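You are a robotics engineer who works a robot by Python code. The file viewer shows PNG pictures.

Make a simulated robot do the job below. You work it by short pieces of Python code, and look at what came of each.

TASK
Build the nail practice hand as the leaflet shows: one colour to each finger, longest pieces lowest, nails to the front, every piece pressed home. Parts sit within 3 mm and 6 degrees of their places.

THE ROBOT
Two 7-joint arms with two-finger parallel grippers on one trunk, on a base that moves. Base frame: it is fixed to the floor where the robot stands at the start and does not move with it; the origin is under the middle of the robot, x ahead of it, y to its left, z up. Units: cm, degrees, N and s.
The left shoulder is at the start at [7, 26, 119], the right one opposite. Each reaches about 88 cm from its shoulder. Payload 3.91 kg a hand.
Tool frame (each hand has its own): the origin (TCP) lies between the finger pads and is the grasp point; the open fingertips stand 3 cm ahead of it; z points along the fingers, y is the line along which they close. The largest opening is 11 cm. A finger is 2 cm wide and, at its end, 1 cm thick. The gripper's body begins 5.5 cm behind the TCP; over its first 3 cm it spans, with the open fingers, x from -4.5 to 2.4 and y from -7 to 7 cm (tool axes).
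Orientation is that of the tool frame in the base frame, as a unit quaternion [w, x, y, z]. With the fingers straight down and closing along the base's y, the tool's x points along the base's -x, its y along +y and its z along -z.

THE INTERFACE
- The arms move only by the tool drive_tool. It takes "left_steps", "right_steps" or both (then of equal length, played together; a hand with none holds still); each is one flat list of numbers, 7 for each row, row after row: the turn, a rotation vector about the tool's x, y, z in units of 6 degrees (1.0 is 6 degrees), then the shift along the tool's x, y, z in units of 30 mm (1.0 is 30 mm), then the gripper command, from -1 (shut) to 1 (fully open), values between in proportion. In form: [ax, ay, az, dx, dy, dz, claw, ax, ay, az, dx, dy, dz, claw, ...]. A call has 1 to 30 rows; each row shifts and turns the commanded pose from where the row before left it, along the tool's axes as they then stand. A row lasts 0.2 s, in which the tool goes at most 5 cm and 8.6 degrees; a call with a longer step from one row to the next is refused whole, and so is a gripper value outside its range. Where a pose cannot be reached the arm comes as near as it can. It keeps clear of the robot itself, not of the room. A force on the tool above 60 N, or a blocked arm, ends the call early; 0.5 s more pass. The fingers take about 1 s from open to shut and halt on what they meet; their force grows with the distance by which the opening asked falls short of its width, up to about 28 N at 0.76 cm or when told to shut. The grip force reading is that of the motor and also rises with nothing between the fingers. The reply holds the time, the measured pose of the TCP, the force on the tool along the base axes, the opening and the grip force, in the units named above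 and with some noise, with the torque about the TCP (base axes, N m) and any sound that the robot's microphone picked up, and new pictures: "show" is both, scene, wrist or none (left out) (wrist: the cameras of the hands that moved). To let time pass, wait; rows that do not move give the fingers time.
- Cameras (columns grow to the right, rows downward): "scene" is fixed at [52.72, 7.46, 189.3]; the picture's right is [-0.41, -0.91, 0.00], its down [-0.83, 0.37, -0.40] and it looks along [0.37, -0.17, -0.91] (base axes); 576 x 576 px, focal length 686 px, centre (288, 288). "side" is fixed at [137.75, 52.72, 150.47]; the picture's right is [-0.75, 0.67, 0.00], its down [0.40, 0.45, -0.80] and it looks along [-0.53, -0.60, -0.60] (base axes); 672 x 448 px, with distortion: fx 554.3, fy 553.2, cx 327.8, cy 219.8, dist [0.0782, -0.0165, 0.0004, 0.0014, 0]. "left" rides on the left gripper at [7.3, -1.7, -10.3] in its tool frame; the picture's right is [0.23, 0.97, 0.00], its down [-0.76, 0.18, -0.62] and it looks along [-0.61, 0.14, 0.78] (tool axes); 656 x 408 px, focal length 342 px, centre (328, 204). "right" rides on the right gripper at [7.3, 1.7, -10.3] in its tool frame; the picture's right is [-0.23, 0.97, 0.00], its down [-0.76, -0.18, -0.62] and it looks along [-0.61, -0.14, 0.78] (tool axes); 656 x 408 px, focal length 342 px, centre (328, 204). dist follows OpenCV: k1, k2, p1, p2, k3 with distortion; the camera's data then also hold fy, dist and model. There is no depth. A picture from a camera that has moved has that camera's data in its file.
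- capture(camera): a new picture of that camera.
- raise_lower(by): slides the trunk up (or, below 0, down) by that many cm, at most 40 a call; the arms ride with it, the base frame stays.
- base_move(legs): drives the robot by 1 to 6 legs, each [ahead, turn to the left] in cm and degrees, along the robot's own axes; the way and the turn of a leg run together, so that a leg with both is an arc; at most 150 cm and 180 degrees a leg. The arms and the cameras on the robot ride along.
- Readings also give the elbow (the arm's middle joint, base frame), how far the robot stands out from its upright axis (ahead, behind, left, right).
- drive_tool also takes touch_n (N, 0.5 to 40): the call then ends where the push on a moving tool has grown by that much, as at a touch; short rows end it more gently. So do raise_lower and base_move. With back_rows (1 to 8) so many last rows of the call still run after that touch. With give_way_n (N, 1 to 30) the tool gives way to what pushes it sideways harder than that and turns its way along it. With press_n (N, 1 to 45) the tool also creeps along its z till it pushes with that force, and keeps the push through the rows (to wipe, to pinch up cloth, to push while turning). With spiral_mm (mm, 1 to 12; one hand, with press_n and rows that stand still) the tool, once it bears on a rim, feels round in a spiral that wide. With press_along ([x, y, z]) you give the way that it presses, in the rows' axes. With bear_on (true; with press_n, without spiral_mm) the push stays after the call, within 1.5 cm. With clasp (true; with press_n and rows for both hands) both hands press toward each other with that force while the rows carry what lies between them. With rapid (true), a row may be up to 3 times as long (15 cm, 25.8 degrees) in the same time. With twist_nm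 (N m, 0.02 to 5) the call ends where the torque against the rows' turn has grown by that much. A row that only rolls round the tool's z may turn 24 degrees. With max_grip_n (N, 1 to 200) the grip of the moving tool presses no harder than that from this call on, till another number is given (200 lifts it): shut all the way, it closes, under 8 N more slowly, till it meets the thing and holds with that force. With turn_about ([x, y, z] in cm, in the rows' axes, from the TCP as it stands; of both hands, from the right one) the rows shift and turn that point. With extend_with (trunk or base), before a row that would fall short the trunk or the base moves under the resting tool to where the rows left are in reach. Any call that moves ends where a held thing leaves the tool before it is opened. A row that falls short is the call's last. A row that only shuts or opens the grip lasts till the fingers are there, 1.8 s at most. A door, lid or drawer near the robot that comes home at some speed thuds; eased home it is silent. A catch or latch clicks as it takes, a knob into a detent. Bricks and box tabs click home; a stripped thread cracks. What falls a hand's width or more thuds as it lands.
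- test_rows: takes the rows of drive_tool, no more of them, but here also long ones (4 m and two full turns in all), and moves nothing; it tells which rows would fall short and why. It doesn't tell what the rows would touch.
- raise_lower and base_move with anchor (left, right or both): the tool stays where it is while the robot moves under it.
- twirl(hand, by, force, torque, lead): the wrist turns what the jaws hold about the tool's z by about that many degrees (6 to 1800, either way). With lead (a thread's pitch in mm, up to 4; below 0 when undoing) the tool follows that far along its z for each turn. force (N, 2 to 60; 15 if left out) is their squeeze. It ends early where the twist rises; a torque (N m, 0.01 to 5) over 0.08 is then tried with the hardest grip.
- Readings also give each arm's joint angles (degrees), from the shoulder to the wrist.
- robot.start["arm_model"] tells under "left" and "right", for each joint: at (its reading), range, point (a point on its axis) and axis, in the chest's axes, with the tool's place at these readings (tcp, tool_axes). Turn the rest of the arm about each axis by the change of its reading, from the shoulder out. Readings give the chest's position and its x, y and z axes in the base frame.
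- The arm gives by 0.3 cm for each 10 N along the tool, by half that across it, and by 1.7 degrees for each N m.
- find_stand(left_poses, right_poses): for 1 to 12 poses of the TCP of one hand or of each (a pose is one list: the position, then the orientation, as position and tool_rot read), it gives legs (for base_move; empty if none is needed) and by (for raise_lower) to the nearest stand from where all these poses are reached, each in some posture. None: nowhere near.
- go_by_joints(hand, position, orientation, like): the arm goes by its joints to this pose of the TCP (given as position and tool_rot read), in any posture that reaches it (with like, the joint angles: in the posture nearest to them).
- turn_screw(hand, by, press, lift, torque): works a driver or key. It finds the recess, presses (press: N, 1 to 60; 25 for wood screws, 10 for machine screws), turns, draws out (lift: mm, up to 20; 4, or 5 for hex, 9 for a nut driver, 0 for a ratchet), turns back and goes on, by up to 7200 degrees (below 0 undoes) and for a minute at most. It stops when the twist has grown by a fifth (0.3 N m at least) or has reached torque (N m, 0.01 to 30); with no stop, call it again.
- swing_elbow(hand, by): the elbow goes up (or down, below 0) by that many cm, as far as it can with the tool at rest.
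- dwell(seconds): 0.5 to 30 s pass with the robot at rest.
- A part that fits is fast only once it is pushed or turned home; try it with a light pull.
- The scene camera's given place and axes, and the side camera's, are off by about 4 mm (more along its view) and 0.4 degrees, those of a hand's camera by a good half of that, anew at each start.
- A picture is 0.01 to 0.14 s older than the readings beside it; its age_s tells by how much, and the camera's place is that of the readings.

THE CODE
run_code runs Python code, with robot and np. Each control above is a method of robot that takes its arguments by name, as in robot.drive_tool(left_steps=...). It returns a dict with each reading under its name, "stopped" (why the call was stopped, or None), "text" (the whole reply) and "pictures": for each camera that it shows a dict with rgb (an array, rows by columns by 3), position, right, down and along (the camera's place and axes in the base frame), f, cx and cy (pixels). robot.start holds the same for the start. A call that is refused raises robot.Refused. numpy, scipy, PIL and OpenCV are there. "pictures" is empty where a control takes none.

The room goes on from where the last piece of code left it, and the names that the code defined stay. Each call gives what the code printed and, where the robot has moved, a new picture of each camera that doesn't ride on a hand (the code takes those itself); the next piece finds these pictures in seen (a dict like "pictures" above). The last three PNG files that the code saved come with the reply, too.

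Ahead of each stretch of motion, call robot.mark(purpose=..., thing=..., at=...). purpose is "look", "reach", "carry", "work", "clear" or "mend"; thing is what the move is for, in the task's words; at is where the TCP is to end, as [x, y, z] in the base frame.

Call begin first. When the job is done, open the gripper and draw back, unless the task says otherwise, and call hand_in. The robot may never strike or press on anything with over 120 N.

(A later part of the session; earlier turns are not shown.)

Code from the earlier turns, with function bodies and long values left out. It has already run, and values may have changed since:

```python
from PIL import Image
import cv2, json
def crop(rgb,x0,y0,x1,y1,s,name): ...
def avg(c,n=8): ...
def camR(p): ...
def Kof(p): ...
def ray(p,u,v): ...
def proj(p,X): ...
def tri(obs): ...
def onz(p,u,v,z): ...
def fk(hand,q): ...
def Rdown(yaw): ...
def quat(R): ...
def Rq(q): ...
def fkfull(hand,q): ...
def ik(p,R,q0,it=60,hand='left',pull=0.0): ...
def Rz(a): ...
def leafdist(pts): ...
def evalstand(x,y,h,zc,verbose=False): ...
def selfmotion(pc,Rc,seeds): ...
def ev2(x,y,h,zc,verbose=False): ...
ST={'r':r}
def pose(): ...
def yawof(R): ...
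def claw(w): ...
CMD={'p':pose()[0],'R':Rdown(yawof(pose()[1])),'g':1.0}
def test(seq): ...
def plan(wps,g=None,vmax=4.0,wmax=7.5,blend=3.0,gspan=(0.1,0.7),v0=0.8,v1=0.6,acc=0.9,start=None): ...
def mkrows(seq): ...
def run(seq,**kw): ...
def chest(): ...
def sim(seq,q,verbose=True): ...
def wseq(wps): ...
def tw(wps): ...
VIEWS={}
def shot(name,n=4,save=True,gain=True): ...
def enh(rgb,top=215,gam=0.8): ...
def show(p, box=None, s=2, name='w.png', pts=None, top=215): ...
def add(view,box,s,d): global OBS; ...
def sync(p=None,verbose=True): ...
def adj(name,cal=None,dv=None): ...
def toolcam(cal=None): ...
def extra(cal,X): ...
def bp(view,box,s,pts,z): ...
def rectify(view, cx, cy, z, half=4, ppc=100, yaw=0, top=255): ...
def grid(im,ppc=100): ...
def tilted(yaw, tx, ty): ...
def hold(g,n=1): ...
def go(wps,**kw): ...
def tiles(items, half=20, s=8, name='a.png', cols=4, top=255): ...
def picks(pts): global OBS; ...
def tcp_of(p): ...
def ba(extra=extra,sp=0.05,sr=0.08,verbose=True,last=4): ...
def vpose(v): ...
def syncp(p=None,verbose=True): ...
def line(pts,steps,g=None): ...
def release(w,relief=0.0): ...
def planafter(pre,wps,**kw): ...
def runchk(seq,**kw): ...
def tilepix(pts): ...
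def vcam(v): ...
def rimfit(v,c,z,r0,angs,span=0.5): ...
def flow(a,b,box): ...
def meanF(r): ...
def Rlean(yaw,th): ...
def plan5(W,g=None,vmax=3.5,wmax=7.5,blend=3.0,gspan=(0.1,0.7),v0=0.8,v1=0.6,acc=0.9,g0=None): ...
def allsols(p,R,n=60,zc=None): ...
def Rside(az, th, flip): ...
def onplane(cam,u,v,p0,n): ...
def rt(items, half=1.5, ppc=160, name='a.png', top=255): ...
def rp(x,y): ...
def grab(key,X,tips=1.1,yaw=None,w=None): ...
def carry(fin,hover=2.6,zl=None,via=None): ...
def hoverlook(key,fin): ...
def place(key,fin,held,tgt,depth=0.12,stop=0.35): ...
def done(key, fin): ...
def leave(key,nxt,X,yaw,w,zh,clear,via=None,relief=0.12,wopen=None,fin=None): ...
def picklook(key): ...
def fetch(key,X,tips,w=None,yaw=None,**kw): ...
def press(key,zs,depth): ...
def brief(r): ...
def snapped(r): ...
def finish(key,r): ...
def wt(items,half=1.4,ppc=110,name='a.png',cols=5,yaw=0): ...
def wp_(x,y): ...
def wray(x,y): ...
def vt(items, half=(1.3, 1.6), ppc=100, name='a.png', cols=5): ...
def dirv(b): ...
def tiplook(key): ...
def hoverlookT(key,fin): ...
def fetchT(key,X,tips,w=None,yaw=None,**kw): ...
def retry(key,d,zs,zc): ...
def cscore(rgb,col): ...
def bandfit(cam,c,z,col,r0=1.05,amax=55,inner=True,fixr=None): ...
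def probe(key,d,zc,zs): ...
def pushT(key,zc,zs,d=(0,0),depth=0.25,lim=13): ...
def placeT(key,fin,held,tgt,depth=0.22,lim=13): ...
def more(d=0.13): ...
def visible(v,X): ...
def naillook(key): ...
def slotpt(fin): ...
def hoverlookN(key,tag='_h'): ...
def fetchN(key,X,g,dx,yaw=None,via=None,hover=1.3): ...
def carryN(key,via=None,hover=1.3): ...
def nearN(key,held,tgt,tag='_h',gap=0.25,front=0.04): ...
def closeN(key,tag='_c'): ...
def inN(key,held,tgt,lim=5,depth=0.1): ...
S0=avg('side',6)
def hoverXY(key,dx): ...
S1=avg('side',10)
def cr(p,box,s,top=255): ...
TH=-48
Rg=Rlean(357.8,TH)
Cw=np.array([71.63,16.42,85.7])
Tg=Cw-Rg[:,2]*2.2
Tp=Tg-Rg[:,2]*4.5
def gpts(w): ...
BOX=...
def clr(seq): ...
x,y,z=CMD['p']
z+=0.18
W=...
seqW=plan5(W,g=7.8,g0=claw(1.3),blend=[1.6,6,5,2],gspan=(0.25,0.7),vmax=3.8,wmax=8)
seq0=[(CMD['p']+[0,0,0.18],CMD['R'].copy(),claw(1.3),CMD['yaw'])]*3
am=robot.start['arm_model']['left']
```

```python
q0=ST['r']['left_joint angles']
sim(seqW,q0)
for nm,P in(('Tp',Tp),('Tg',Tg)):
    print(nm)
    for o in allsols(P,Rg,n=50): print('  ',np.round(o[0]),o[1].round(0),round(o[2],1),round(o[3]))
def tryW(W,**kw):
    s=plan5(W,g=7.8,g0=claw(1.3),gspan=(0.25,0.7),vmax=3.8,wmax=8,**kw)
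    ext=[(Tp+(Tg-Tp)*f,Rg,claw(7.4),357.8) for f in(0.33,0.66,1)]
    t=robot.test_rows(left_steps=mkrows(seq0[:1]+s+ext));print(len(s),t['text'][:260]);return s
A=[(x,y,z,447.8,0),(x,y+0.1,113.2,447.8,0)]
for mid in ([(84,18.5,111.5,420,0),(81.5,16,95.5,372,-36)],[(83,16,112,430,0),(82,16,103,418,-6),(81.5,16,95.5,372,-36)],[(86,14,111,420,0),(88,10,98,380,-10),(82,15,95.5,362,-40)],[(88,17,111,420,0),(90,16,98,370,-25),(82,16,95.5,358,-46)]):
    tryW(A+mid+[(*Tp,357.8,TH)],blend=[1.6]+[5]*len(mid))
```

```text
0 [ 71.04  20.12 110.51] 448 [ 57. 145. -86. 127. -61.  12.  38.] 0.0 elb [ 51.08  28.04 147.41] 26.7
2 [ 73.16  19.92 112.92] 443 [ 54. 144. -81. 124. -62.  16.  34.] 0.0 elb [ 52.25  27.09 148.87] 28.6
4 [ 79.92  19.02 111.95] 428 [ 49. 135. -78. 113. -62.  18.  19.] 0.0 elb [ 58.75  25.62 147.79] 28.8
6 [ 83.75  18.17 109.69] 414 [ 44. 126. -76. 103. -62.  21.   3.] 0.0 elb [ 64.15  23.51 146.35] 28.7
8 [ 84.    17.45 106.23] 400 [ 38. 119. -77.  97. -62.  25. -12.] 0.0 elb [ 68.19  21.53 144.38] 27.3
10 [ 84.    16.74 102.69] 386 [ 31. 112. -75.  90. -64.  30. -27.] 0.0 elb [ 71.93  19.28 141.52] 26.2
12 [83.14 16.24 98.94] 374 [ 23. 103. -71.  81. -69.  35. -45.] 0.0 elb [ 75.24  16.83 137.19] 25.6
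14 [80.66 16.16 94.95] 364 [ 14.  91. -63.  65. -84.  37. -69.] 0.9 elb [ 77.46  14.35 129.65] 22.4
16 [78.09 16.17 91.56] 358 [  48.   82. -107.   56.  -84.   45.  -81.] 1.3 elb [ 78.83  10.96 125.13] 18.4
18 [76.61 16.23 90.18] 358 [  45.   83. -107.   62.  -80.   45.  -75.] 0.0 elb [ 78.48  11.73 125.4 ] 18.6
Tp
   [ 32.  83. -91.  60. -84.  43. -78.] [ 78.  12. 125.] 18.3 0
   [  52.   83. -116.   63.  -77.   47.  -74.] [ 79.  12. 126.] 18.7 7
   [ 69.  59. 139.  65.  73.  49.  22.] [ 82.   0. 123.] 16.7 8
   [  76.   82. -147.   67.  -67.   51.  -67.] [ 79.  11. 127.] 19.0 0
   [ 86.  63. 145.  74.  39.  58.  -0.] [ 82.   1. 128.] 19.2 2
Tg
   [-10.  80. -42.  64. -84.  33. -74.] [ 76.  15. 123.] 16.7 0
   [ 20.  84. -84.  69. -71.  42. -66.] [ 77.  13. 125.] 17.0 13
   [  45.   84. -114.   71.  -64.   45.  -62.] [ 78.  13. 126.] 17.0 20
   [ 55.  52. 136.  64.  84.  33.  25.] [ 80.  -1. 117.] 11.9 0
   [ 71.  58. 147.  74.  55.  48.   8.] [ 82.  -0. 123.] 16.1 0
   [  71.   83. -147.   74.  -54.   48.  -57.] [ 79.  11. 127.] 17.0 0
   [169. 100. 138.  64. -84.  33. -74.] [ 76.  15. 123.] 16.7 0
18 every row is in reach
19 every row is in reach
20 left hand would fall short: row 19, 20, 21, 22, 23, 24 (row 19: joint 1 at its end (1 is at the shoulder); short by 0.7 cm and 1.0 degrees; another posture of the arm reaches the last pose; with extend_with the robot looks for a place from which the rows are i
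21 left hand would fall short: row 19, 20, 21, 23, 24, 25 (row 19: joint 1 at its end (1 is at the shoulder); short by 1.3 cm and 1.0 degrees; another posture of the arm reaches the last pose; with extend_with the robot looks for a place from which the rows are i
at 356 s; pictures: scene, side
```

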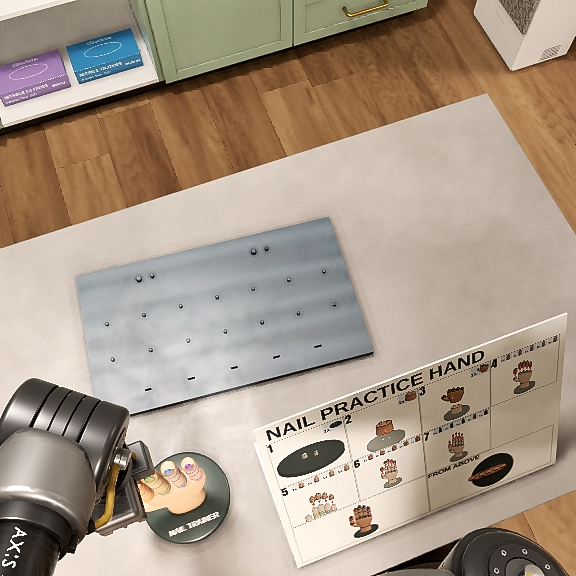

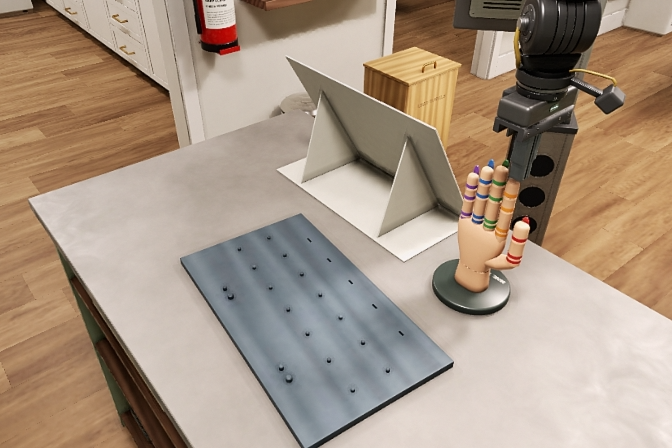

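```python
Tp=Tg-Rg[:,2]*4.2
W=A+[(82.5,18,111.5,420,0),(80.5,16.3,99,374,-12),(78,16.2,92.5,358,-34),(*Tp,357.8,TH)]
seqW=tryW(W,blend=[1.6,6,5,2.5]);clr(seqW);sim(seqW,q0)
```

```text
19 every row is in reach
0 [ 71.   20.1 110.5] 448 [10.   0.   6.5 18.2 13. ] zmin 107.5
1 [ 71.1  20.2 112.2] 448 [11.7  0.7  8.2 19.9 14. ] zmin 109.2
2 [ 73.1  19.8 112.9] 443 [12.4  1.4  8.9 20.6 14.1] zmin 109.9
3 [ 76.1  19.2 112.5] 436 [12.   1.6  8.5 20.2 13.6] zmin 109.5
4 [ 79.1  18.6 111.9] 428 [11.9  4.2  8.8 19.9 13.3] zmin 108.9
5 [ 81.1  18.1 110.8] 420 [11.6  5.2  8.8 19.2 12.9] zmin 107.8
6 [ 82.   17.7 109.3] 412 [10.5  5.6  8.1 17.9 12.1] zmin 106.2
7 [ 81.8  17.4 107.3] 404 [ 8.8  5.   6.6 16.  10.7] zmin 104.1
8 [ 81.5  17.1 105.2] 397 [ 7.   3.4  5.4 14.   9.3] zmin 101.9
9 [ 81.2  16.9 103.1] 389 [ 5.5  2.2  4.9 12.1  8. ] zmin 99.8
10 [ 80.8  16.6 101. ] 382 [ 4.5  2.4  4.7 10.2  6.9] zmin 97.6
11 [80.3 16.4 98.9] 375 [4.1 3.1 4.4 8.3 6. ] zmin 95.5
12 [79.7 16.3 96.9] 369 [3.6 3.7 3.9 6.4 5.6] zmin 93.4
13 [79.  16.2 95. ] 364 [3.  4.2 3.3 4.6 5.4] zmin 91.6
14 [78.2 16.2 93.1] 360 [2.2 4.5 2.6 2.9 5.4] zmin 90.0
15 [77.5 16.2 91.7] 358 [1.2 4.5 1.8 1.6 5.4] zmin 88.7
16 [76.9 16.2 90.8] 358 [0.4 4.5 1.2 1.1 5.4] zmin 87.9
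17 [76.5 16.2 90.2] 358 [0.4 4.5 1.1 0.9 5.4] zmin 87.4
18 [76.4 16.2 90. ] 358 [0.4 4.5 1.2 0.9 5.4] zmin 87.2
0 [ 71.04  20.12 110.53] 448 [ 57. 145. -86. 127. -61.  12.  38.] 0.0 elb [ 51.08  28.04 147.42] 26.7
2 [ 73.06  19.81 112.9 ] 443 [ 54. 144. -81. 124. -62.  16.  34.] 0.0 elb [ 52.21  27.1  148.87] 28.5
4 [ 79.1   18.63 111.87] 428 [ 50. 135. -78. 115. -62.  17.  19.] 0.0 elb [ 58.2   25.81 147.85] 28.2
6 [ 81.98  17.72 109.27] 412 [ 47. 129. -79. 109. -60.  18.   4.] 0.0 elb [ 62.43  24.52 146.4 ] 27.1
8 [ 81.49  17.14 105.19] 397 [ 45. 124. -83. 107. -57.  17. -10.] 0.0 elb [ 65.12  23.72 144.59] 24.2
10 [ 80.81  16.58 101.03] 382 [ 44. 118. -88. 104. -54.  17. -25.] 0.0 elb [ 67.88  22.62 142.44] 21.7
12 [79.68 16.27 96.89] 369 [ 40. 110. -90.  97. -55.  23. -39.] 0.0 elb [ 71.62  20.43 139.14] 20.6
14 [78.22 16.21 93.12] 360 [ 34.  99. -89.  85. -62.  33. -54.] 0.0 elb [ 75.38  17.24 133.91] 21.3
16 [76.89 16.23 90.77] 358 [ 30.  88. -88.  69. -76.  40. -69.] 0.0 elb [ 77.53  13.99 127.74] 19.9
18 [76.38 16.24 89.98] 358 [ 31.  83. -89.  60. -83.  42. -77.] 0.0 elb [ 78.07  12.24 124.71] 18.3
at 356 s; pictures: scene, side
```

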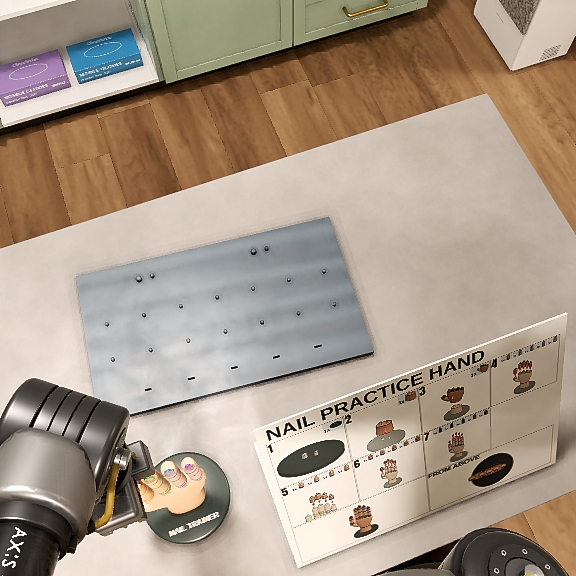

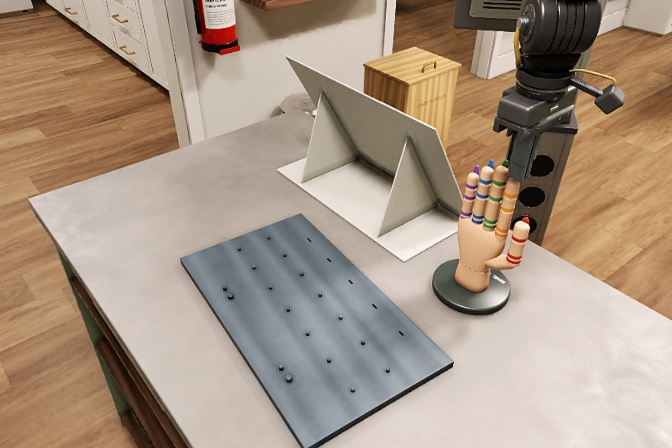

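```python
robot.mark(purpose='clear',thing='orange nail',at=[float(x),float(y),113.0])
r=run(seq0);print(meanF(r))
if 'heard' not in r['text']:
    robot.mark(purpose='mend',thing='wrist piece, to press it home again',at=[float(v) for v in Tg])
    W=A+[(83,18.2,111.5,420,0),(81.3,16.3,99,374,-12),(78.2,16.2,92.5,358,-34),(*Tp,357.8,TH)]
    seqW=plan5(W,g=7.8,gspan=(0.25,0.7),vmax=3.6,wmax=7.5,blend=[1.6,6,5,2.5],v1=0.45,acc=0.8)
    r=runchk(seqW)
    if r:
        p=shot('wr_a',n=6,save=False);t,R=tcp_of(p);print(t,Tp)
        c=vcam('wr_a');pts=proj(c,np.array([[71.63,16.42,85.7],[73.5,16.35,85.7],[71.74,19.27,85.7],[71.52,13.57,85.7]]))
        show(p,(128,60,528,408),3,'w.png',pts=pts)
```

```text
t 356.5 [71.11, 20.18, 109.63] yaw 87.6 tilt [ 0.16 -0.  ] F [0.2, -0.3, 0.1] w 1.35  
['left_mean force: [-0.31, 0.15, -0.21]']
t 361.0 [76.45, 16.24, 89.91] yaw -2.1 tilt [-42.41   1.63] F [-0.5, 0.5, -0.8] w 7.79  
  q [28.5, 83.2, -86.5, 60.7, -83.4, 41.7, -76.6] chest 131.33 elbow [78.02, 11.98, 124.61]
[76.56 16.22 89.94] [76.38 16.24 89.98]
at 361 s; pictures: scene, side, w.png
```

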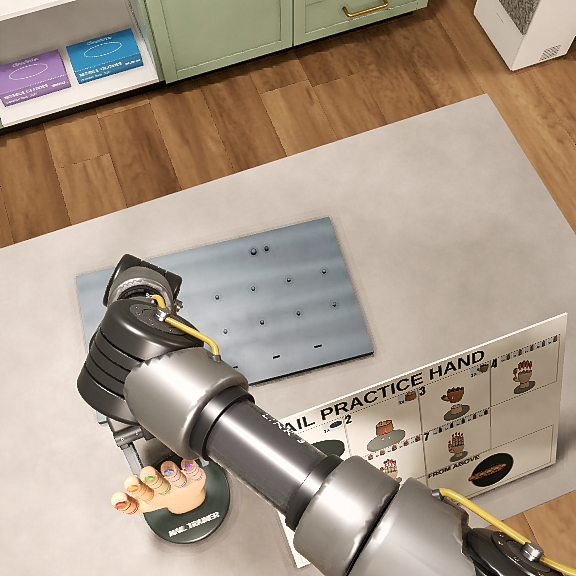

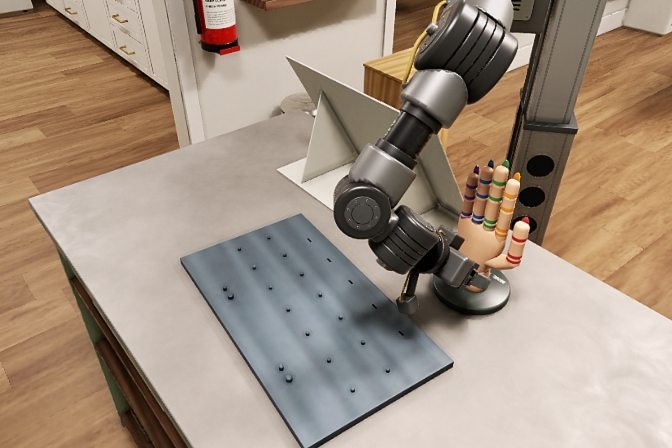

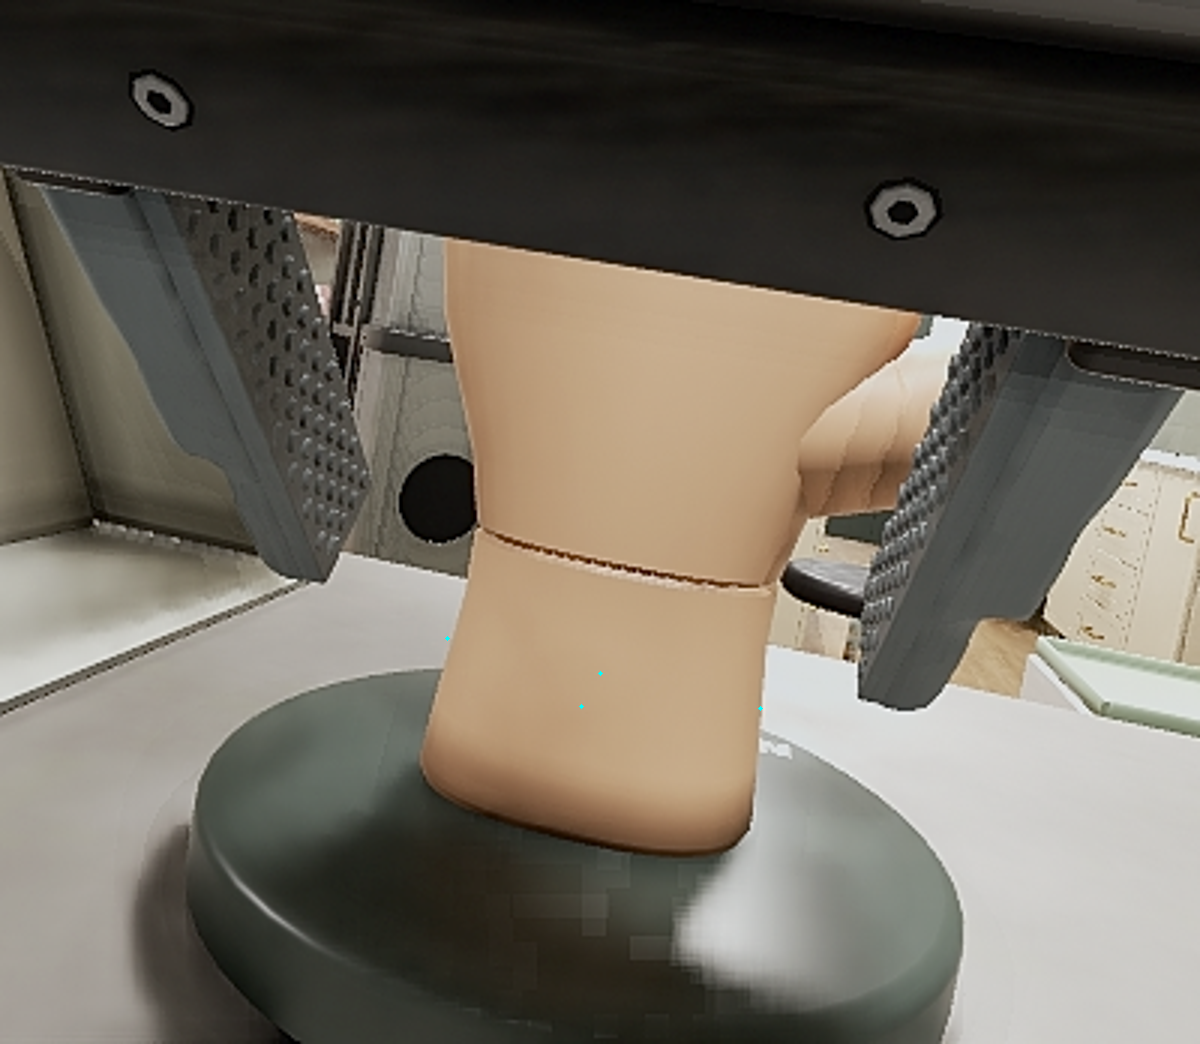

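```python
for v in('m1','m2'): print(v,tcp_of(VIEWS[v])[0],VIEWS[v].get('w'))
vt([(v,(71.63,16.42,86.0),-2.2,'wrist') for v in('m1','wr_a')],half=(3.8,3.0),ppc=100,cols=2)
```

```text
m1 [76.55 16.22 90.16] 7.8
m2 [73.19 16.39 87.21] 5.71
at 361 s; pictures: a.png
```

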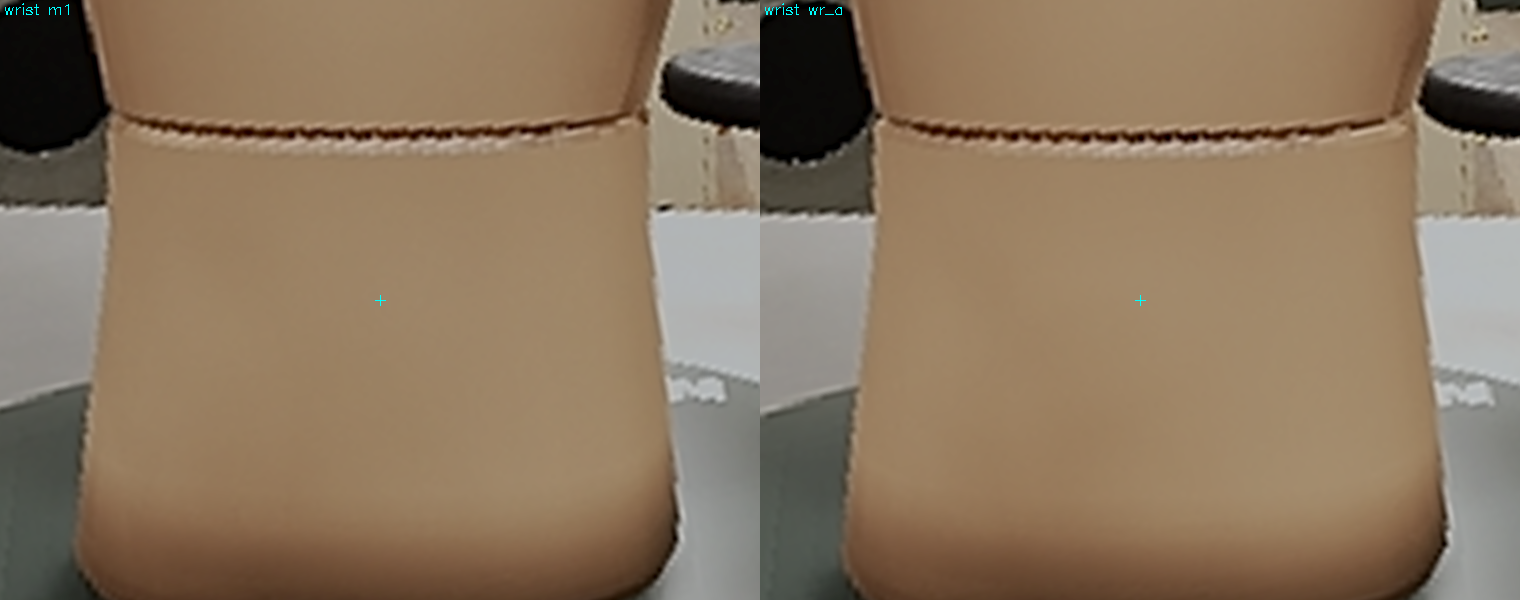

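```python
CMD['p']=0.5*(CMD['p']+tcp_of(VIEWS['wr_a'])[0]);P0=CMD['p'].copy();G=Tg+[0,0.08,0]
robot.mark(purpose='mend',thing='wrist piece, to press it home again',at=[float(v) for v in G])
fr=np.cumsum([0.6,1,1,1,1,1,1,1,0.8,0.5]);fr/=fr[-1]
seq=[(P0+(G-P0)*f,Rg,claw(7.8-0.8*f*f),357.8) for f in fr]
r=runchk(seq,touch_n=5)
if r and not r['stopped'] and 'heard' not in r['text']:
    seq=[(G,Rg,claw(w),357.8) for w in(6.3,5.8,5.3)]+[(G,Rg,claw(5.3),357.8)]*2
    r=run(seq);print(meanF(r),r['left_gripper_force'],r['left_wrist_torque'])
p=shot('wr_g',n=6,save=False);print(tcp_of(p)[0],G);show(p,(128,60,528,408),3,'w.png')
```

```text
t 363.7 [73.15, 16.45, 87.19] yaw -2.0 tilt [-42.58   1.74] F [-0.2, 0.7, 0.2] w 7.38  
  q [23.0, 83.4, -88.8, 68.6, -69.2, 42.5, -65.8] chest 131.82 elbow [77.45, 13.04, 125.07]
t 365.3 [73.15, 16.46, 87.17] yaw -2.0 tilt [-42.58   1.74] F [1.3, -0.8, -0.2] w 5.71  
['left_mean force: [0.78, -0.48, 0.35]'] 15.8 [0.03, 0.03, 0.0]
[73.25 16.51 87.21] [73.26 16.44 87.17]
at 365 s; pictures: scene, side, w.png
```

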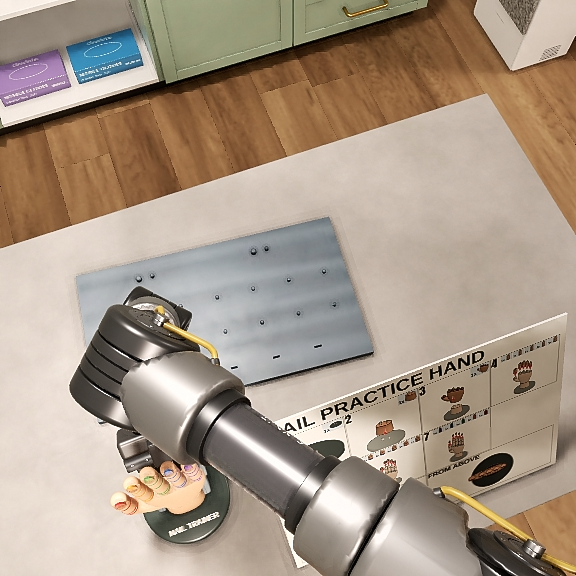

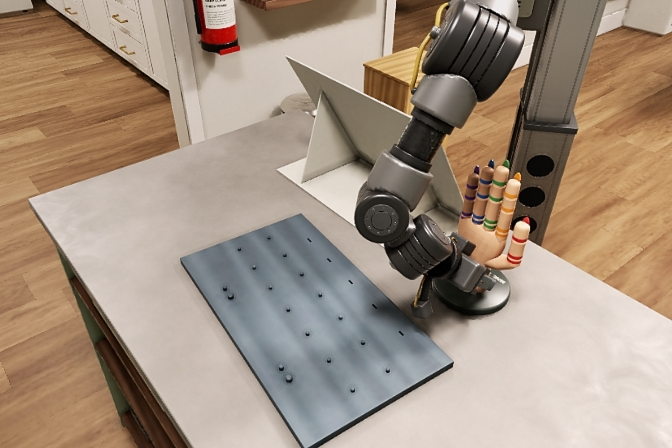

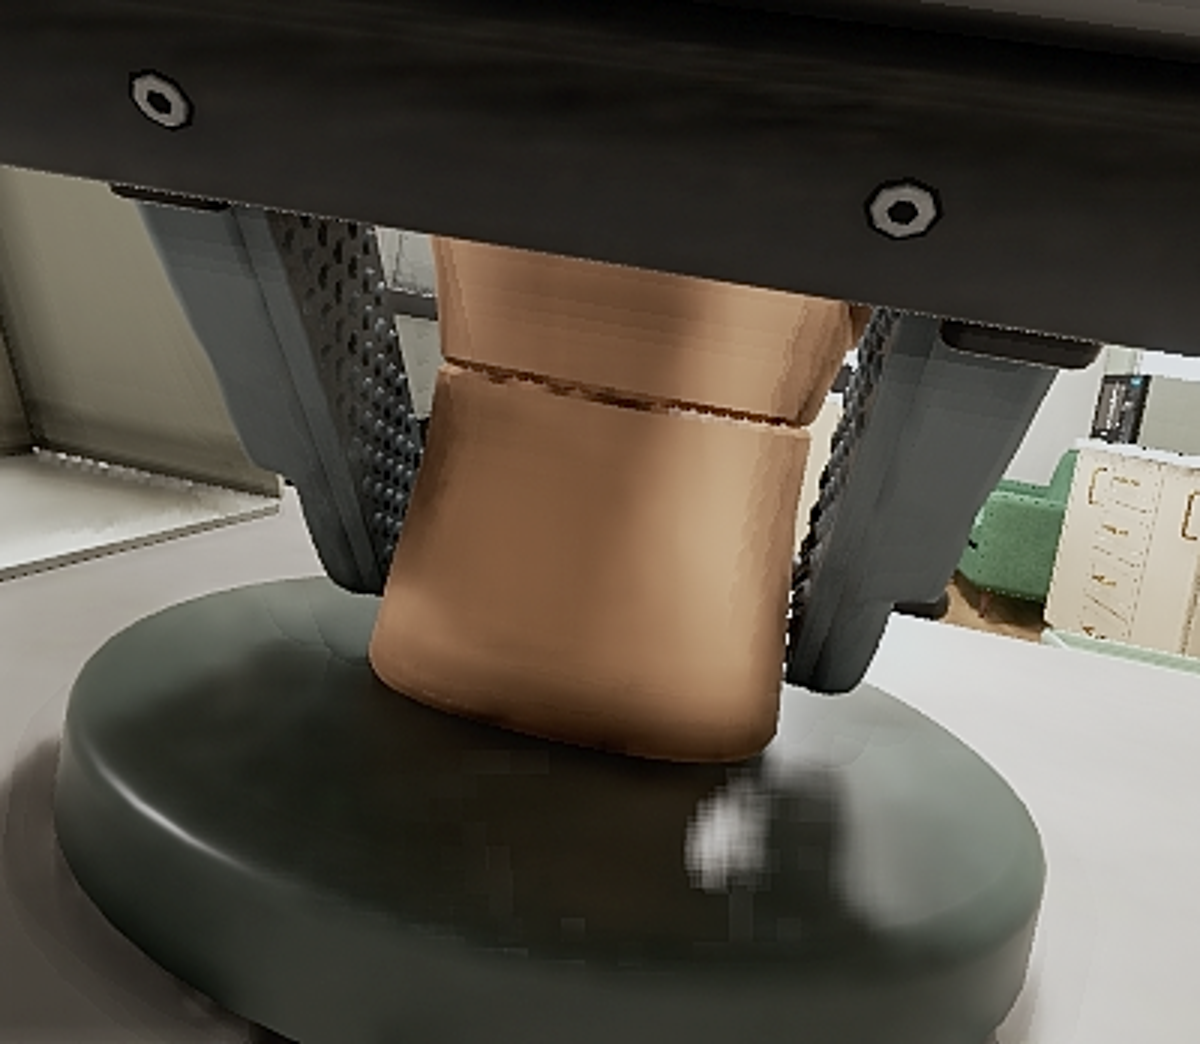

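```python
robot.mark(purpose='work',thing='press the wrist piece home',at=[float(G[0]),float(G[1]),float(G[2]-0.1)])
seq=[(G-[0,0,d],Rg,claw(4.8),357.8) for d in(0.06,0.14,0.22,0.22,0.22)]
r=run(seq);print(meanF(r),r['left_gripper_force'],r['left_wrist_torque'])
```

```text
t 366.5 [73.17, 16.43, 87.19] yaw -2.0 tilt [-42.58   1.74] F [1.6, -1.4, 6.5] w 5.72  ['heard: snap']
['left_mean force: [2.39, -1.26, 5.9]', 'heard: snap'] 27.3 [-0.05, 0.05, -0.03]
at 367 s; pictures: scene, side
```

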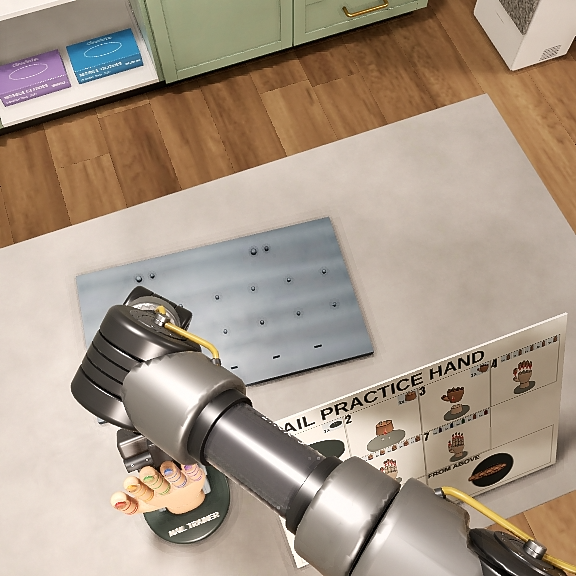

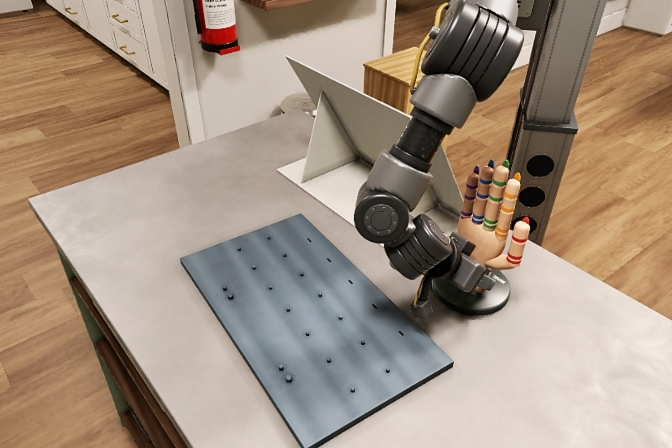

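```python
def lk(a,b,box):
    x0,y0,x1,y1=box
    A=cv2.GaussianBlur(a['rgb'].astype(np.float32),(0,0),0.9);B=cv2.GaussianBlur(b['rgb'].astype(np.float32),(0,0),0.9)
    d=np.zeros(2)
    for it in range(8):
        M=np.float32([[1,0,d[0]],[0,1,d[1]]]);Bw=cv2.warpAffine(B,M,B.shape[1::-1],flags=cv2.INTER_CUBIC|cv2.WARP_INVERSE_MAP)
        gx=np.gradient(A,axis=1)[y0:y1,x0:x1];gy=np.gradient(A,axis=0)[y0:y1,x0:x1];e=(A-Bw)[y0:y1,x0:x1];a_=A[y0:y1,x0:x1]
        J=np.c_[gx.ravel(),gy.ravel(),a_.ravel(),np.ones(gx.size)]
        H=J.T@J;H[1,1]+=0.15*H[0,0]
        s=np.linalg.solve(H,J.T@e.ravel());d[0]+=s[0];d[1]+=s[1]*(it<3)
    return d
cs=adj('side')
for nm,box in [('base rim',(432,285,445,300)),('wrist low L',(452,272,461,280)),('wrist up L',(455,264,463,271)),('wrist R',(486,275,493,287)),('palm low L',(455,250,463,260)),('palm mid L',(455,236,463,248)),('palm up L',(455,222,463,234)),('purple L',(458,198,467,213)),('purple M',(462,183,469,196)),('thumb root',(503,258,524,272)),('thumb',(516,243,530,258))]:
    print(nm,box,lk(S0,S1,box).round(2))
print(proj(cs,np.array([[71.63,13.6,z] for z in(83.8,86,87.8,90,93,96,100,103)])).round(0))
```

```text
base rim (432, 285, 445, 300) [ 0.01 -0.02]
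wrist low L (452, 272, 461, 280) [-0.01 -0.09]
wrist up L (455, 264, 463, 271) [-0.07  0.02]
wrist R (486, 275, 493, 287) [-0.02 -0.05]
palm low L (455, 250, 463, 260) [0.34 0.07]
palm mid L (455, 236, 463, 248) [ 0.73 -0.44]
palm up L (455, 222, 463, 234) [ 1.08 -1.09]
purple L (458, 198, 467, 213) [0.22 0.17]
purple M (462, 183, 469, 196) [ 0.26 -0.03]
thumb root (503, 258, 524, 272) [0.5  0.31]
thumb (516, 243, 530, 258) [0.09 0.42]
[[458. 273.]
 [459. 263.]
 [461. 256.]
 [463. 246.]
 [465. 232.]
 [468. 218.]
 [472. 198.]
 [475. 182.]]
at 367 s; pictures: none, as the robot has not moved
```

```python
def vplane(v,X,b,half,ppc):
    c=vcam(v);nx,ny=int(2*half[0]*ppc),int(2*half[1]*ppc)
    a=(np.arange(nx)+0.5)/ppc-half[0];e=half[1]-(np.arange(ny)+0.5)/ppc;A_,E=np.meshgrid(a,e)
    rt_=np.array([-np.sin(np.radians(b)),np.cos(np.radians(b)),0])
    Pp=np.array(X)+A_[...,None]*rt_+E[...,None]*np.array([0,0,1.])
    uv=proj(c,Pp.reshape(-1,3)).reshape(ny,nx,2).astype(np.float32)-0.5
    return cv2.remap(c['rgb'],uv[...,0],uv[...,1],cv2.INTER_CUBIC).astype(np.float32),a,e+X[2]
def edges(v):
    im,a,zz=vplane(v,(71.63,16.42,88.5),-2.2,(5,4.6),60)
    s=(im[...,0]-im[...,2])/(im[...,0]+im[...,2]+25)
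    out=[]
    for row in s:
        c=len(a)//2;th=0.5*np.median(row[c-60:c+60]);th=0.11
        i=c
        while i>0 and row[i]>th: i-=1
        j=c
        while j<len(a)-1 and row[j]>th: j+=1
        out.append((a[i]+(th-row[i])/(row[i+1]-row[i]+1e-9)/60,a[j]-(th-row[j])/(row[j-1]-row[j]+1e-9)/60))
    return zz,np.array(out),im
z1,e1,i1=edges('m1');z2,e2,i2=edges('wr_a')
for z0 in np.arange(84.6,92.2,0.5):
    m=(z1>=z0)&(z1<z0+0.5);print(round(z0+0.25,2),np.median(e1[m],0).round(2),np.median((e2-e1)[m],0).round(3))
Image.fromarray(np.hstack([enh(i1.clip(0,255).astype(np.uint8),215),enh(i2.clip(0,255).astype(np.uint8),215),(128+2*(i2-i1)).clip(0,255).astype(np.uint8)])).save('a.png')
```

```text
84.85 [-2.97  2.9 ] [0.07 0.08]
85.35 [-2.86  2.84] [0.07 0.08]
85.85 [-2.8   2.78] [0.07 0.08]
86.35 [-2.74  2.74] [0.06 0.07]
86.85 [-2.71  2.7 ] [0.06 0.08]
87.35 [-2.85  3.68] [ 0.06 -0.17]
87.85 [-2.78  2.79] [0.06 0.08]
88.35 [-2.84  2.79] [0.02 0.1 ]
88.85 [-2.98  2.92] [0.06 0.08]
89.35 [-3.14  3.91] [0.03 0.14]
89.85 [-3.34  4.45] [ 0.04 -0.  ]
90.35 [-3.52  4.53] [0.03 0.05]
90.85 [-3.77  4.61] [0.04 0.07]
91.35 [-3.89  3.32] [0.03 0.1 ]
91.85 [-4.    3.71] [0.03 0.1 ]
92.35 [-4.08  4.07] [0.02 0.09]
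at 367 s; pictures: a.png
```

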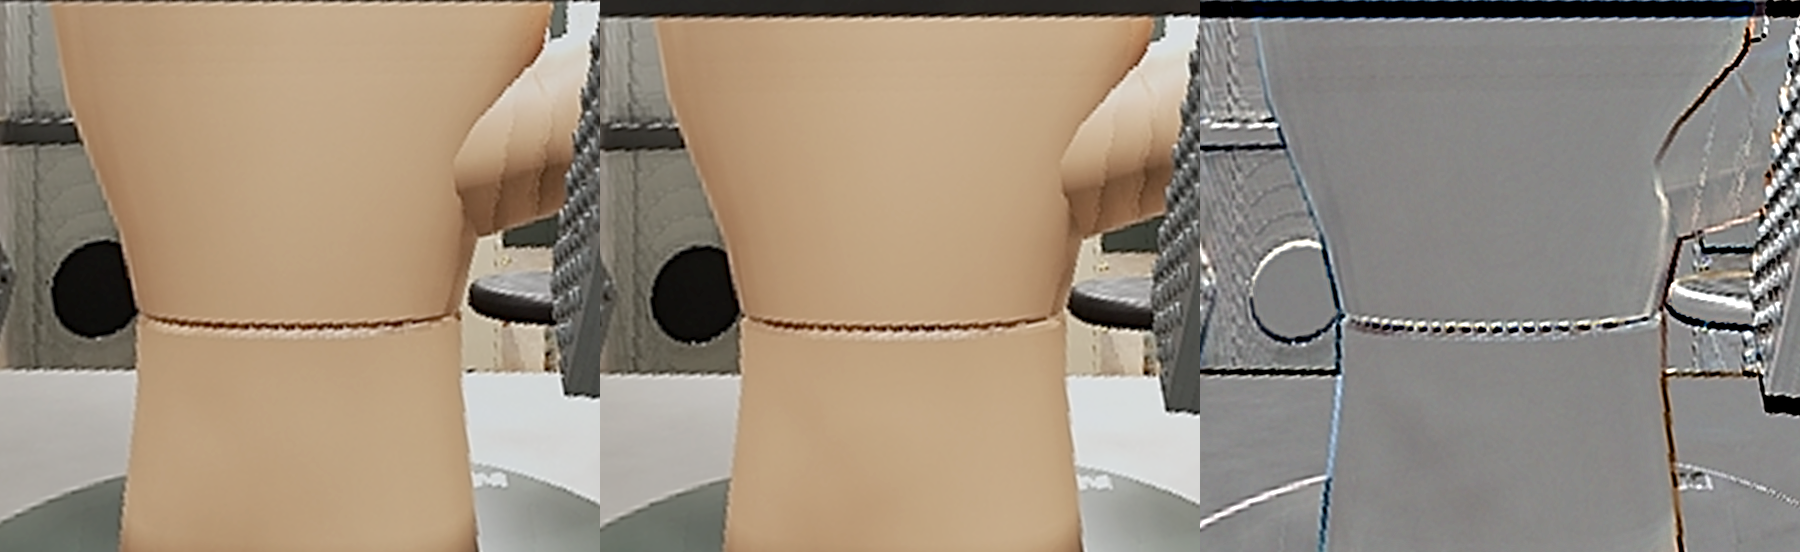

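```python
G2=G+[0.02,-0.02,0.0];End=(88,16,106)
robot.mark(purpose='clear',thing='finished nail practice hand',at=[float(v) for v in End])
seq=[(G2,Rg,claw(w),357.8) for w in(4.9,5.6,6.4,7.5,7.6)]
r=run(seq);print(meanF(r))
if 'heard' not in r['text'] and r['left_gripper_width']>7:
    B=G2-Rg[:,2]*4.0
    W=[(*G2,357.8,TH),(*B,357.8,TH),(79.5,16.3,93,358,-32),(84,16.2,99,362,-12),(*End,366,0)]
    s=plan5(W,g=11,gspan=(0.5,0.95),vmax=3.4,blend=[1.5,2.5,4],v0=0.5,acc=0.6)
    clr(s);r=runchk(s);print(meanF(r) if r else '')
```

```text
t 367.8 [73.19, 16.47, 87.15] yaw -1.9 tilt [-42.48   1.69] F [0.3, -0.3, -0.8] w 7.47  
['left_mean force: [-0.23, -0.22, 0.18]']
0 [73.7 16.4 87.5] 358 [0.5 3.1 1.1 0.8 4.9] zmin 84.8
1 [74.5 16.4 88.2] 358 [0.3 3.1 1.1 0.8 4.9] zmin 85.5
2 [75.7 16.3 89.4] 358 [0.4 3.9 1.1 0.9 5.2] zmin 86.6
3 [77.2 16.3 90.7] 358 [0.7 4.8 1.4 1.  5.6] zmin 87.9
4 [78.4 16.3 92. ] 358 [2.2 5.3 2.8 2.4 5.9] zmin 89.0
5 [80.  16.3 93.7] 359 [4.1 5.9 4.6 4.6 6.3] zmin 90.6
6 [81.7 16.3 95.9] 360 [6.1 6.8 6.4 7.3 6.9] zmin 92.7
7 [83.4 16.2 98.3] 361 [ 8.   7.6  8.1 10.2  7.6] zmin 95.0
8 [ 85.   16.1 100.8] 363 [ 9.8  8.4  9.9 13.1  8.5] zmin 97.6
9 [ 86.2  16.1 102.9] 364 [11.3  9.1 11.3 15.4  9.3] zmin 99.7
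10 [ 87.1  16.  104.4] 365 [12.6  9.8 12.2 17.1 10. ] zmin 101.4
11 [ 87.7  16.  105.5] 366 [13.6 10.3 12.9 18.2 10.6] zmin 102.5
12 [ 88.  16. 106.] 366 [14.  10.6 13.3 18.8 10.9] zmin 103.0
t 370.8 [87.92, 15.97, 106.09] yaw 6.1 tilt [0.46 0.02] F [-0.5, 0.0, -0.6] w 10.77  
  q [39.6, 119.9, -77.0, 99.6, -53.6, 16.8, -40.8] chest 131.64 elbow [67.94, 21.81, 144.79]
[]
at 371 s; pictures: scene, side
```

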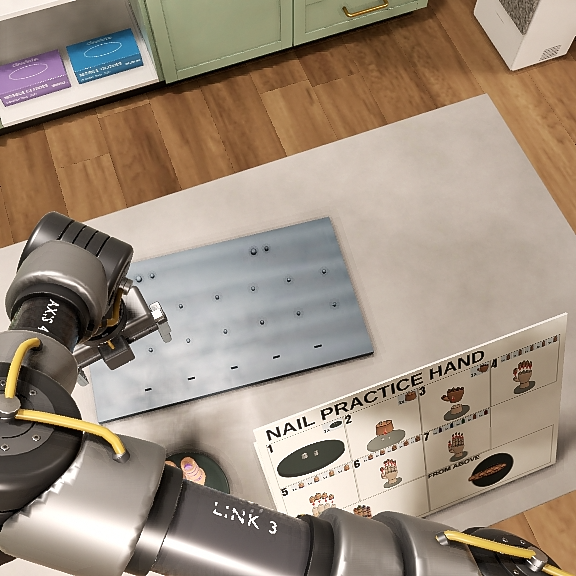

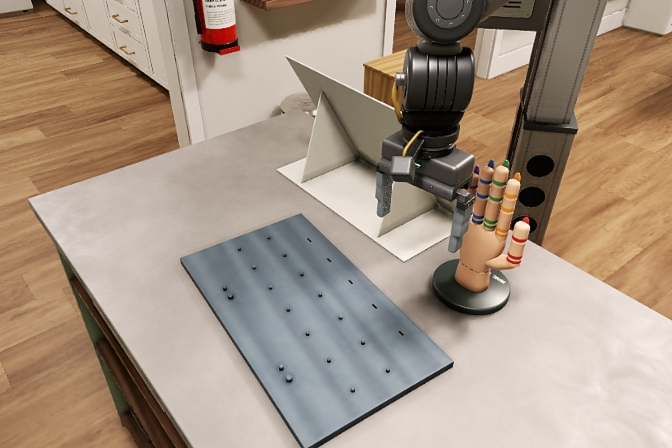

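```python
S3=avg('side',10);p=shot('fin',n=6,save=False)
Image.fromarray(cr(S3,(425,145,550,322),6)).save('a.png');show(p,None,2,'w.png')
L=VIEWS['leaf'];im=enh(np.rot90(L['rgb'],2),200);Image.fromarray(im[300:408,0:330]).resize((1320,432),Image.BICUBIC).save('b.png')
```

```text
at 371 s; pictures: a.png, w.png, b.png
```

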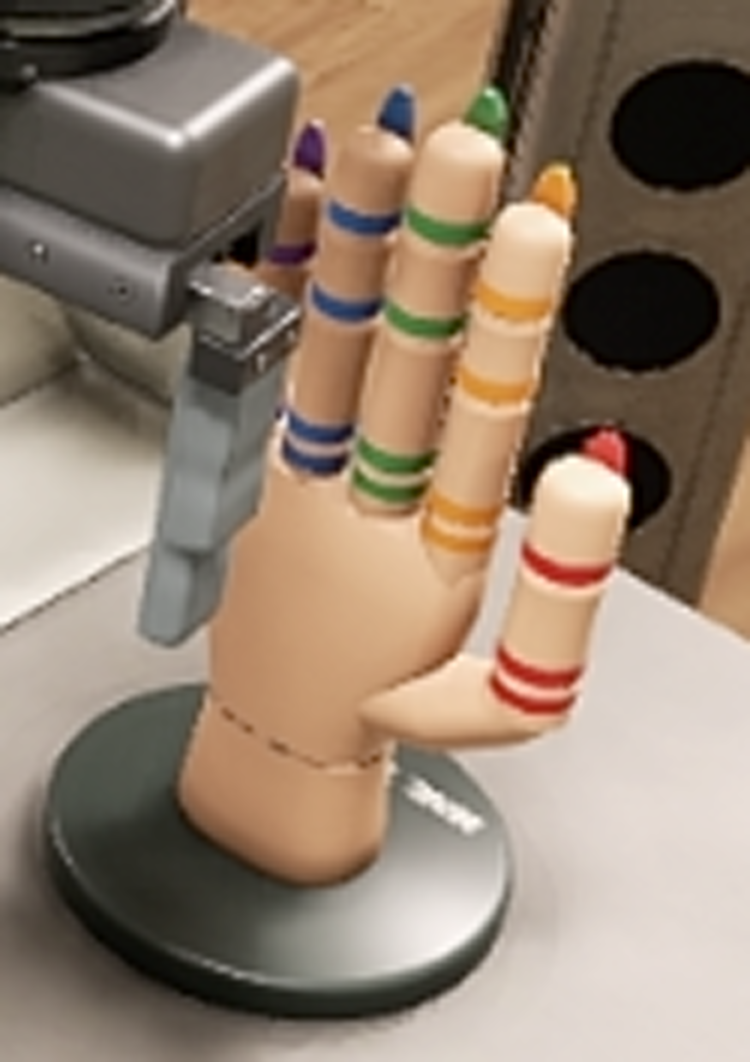

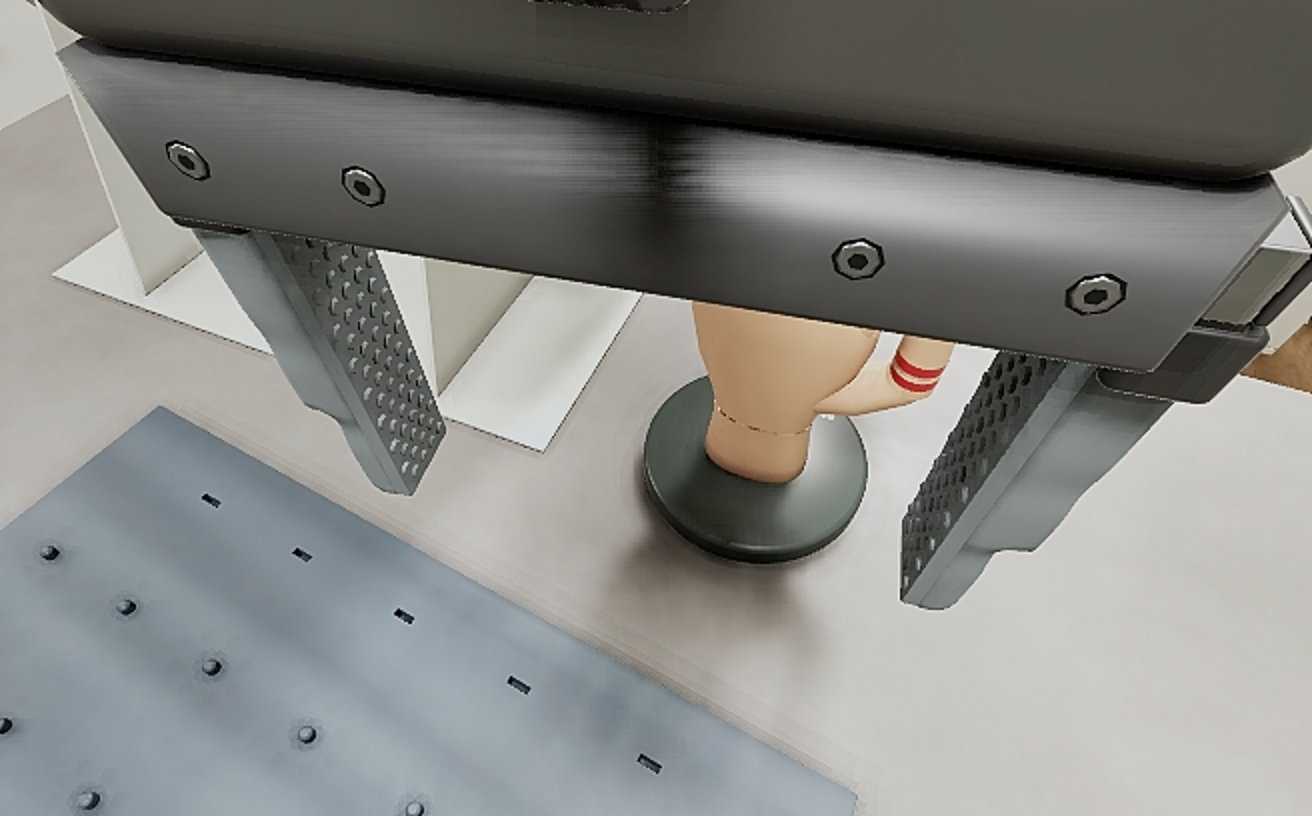

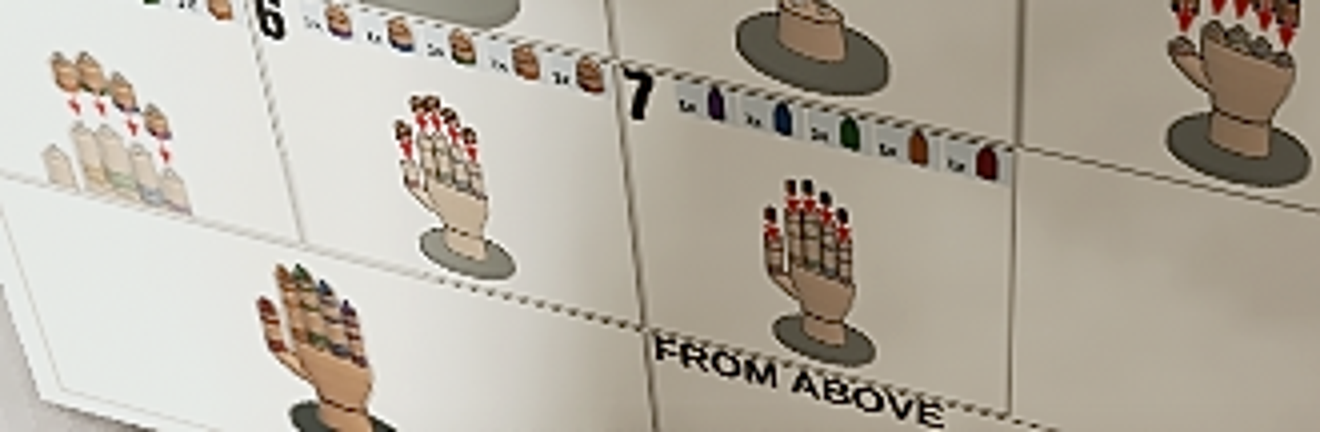

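Request:
hand_in()

```text
Handed in.
```

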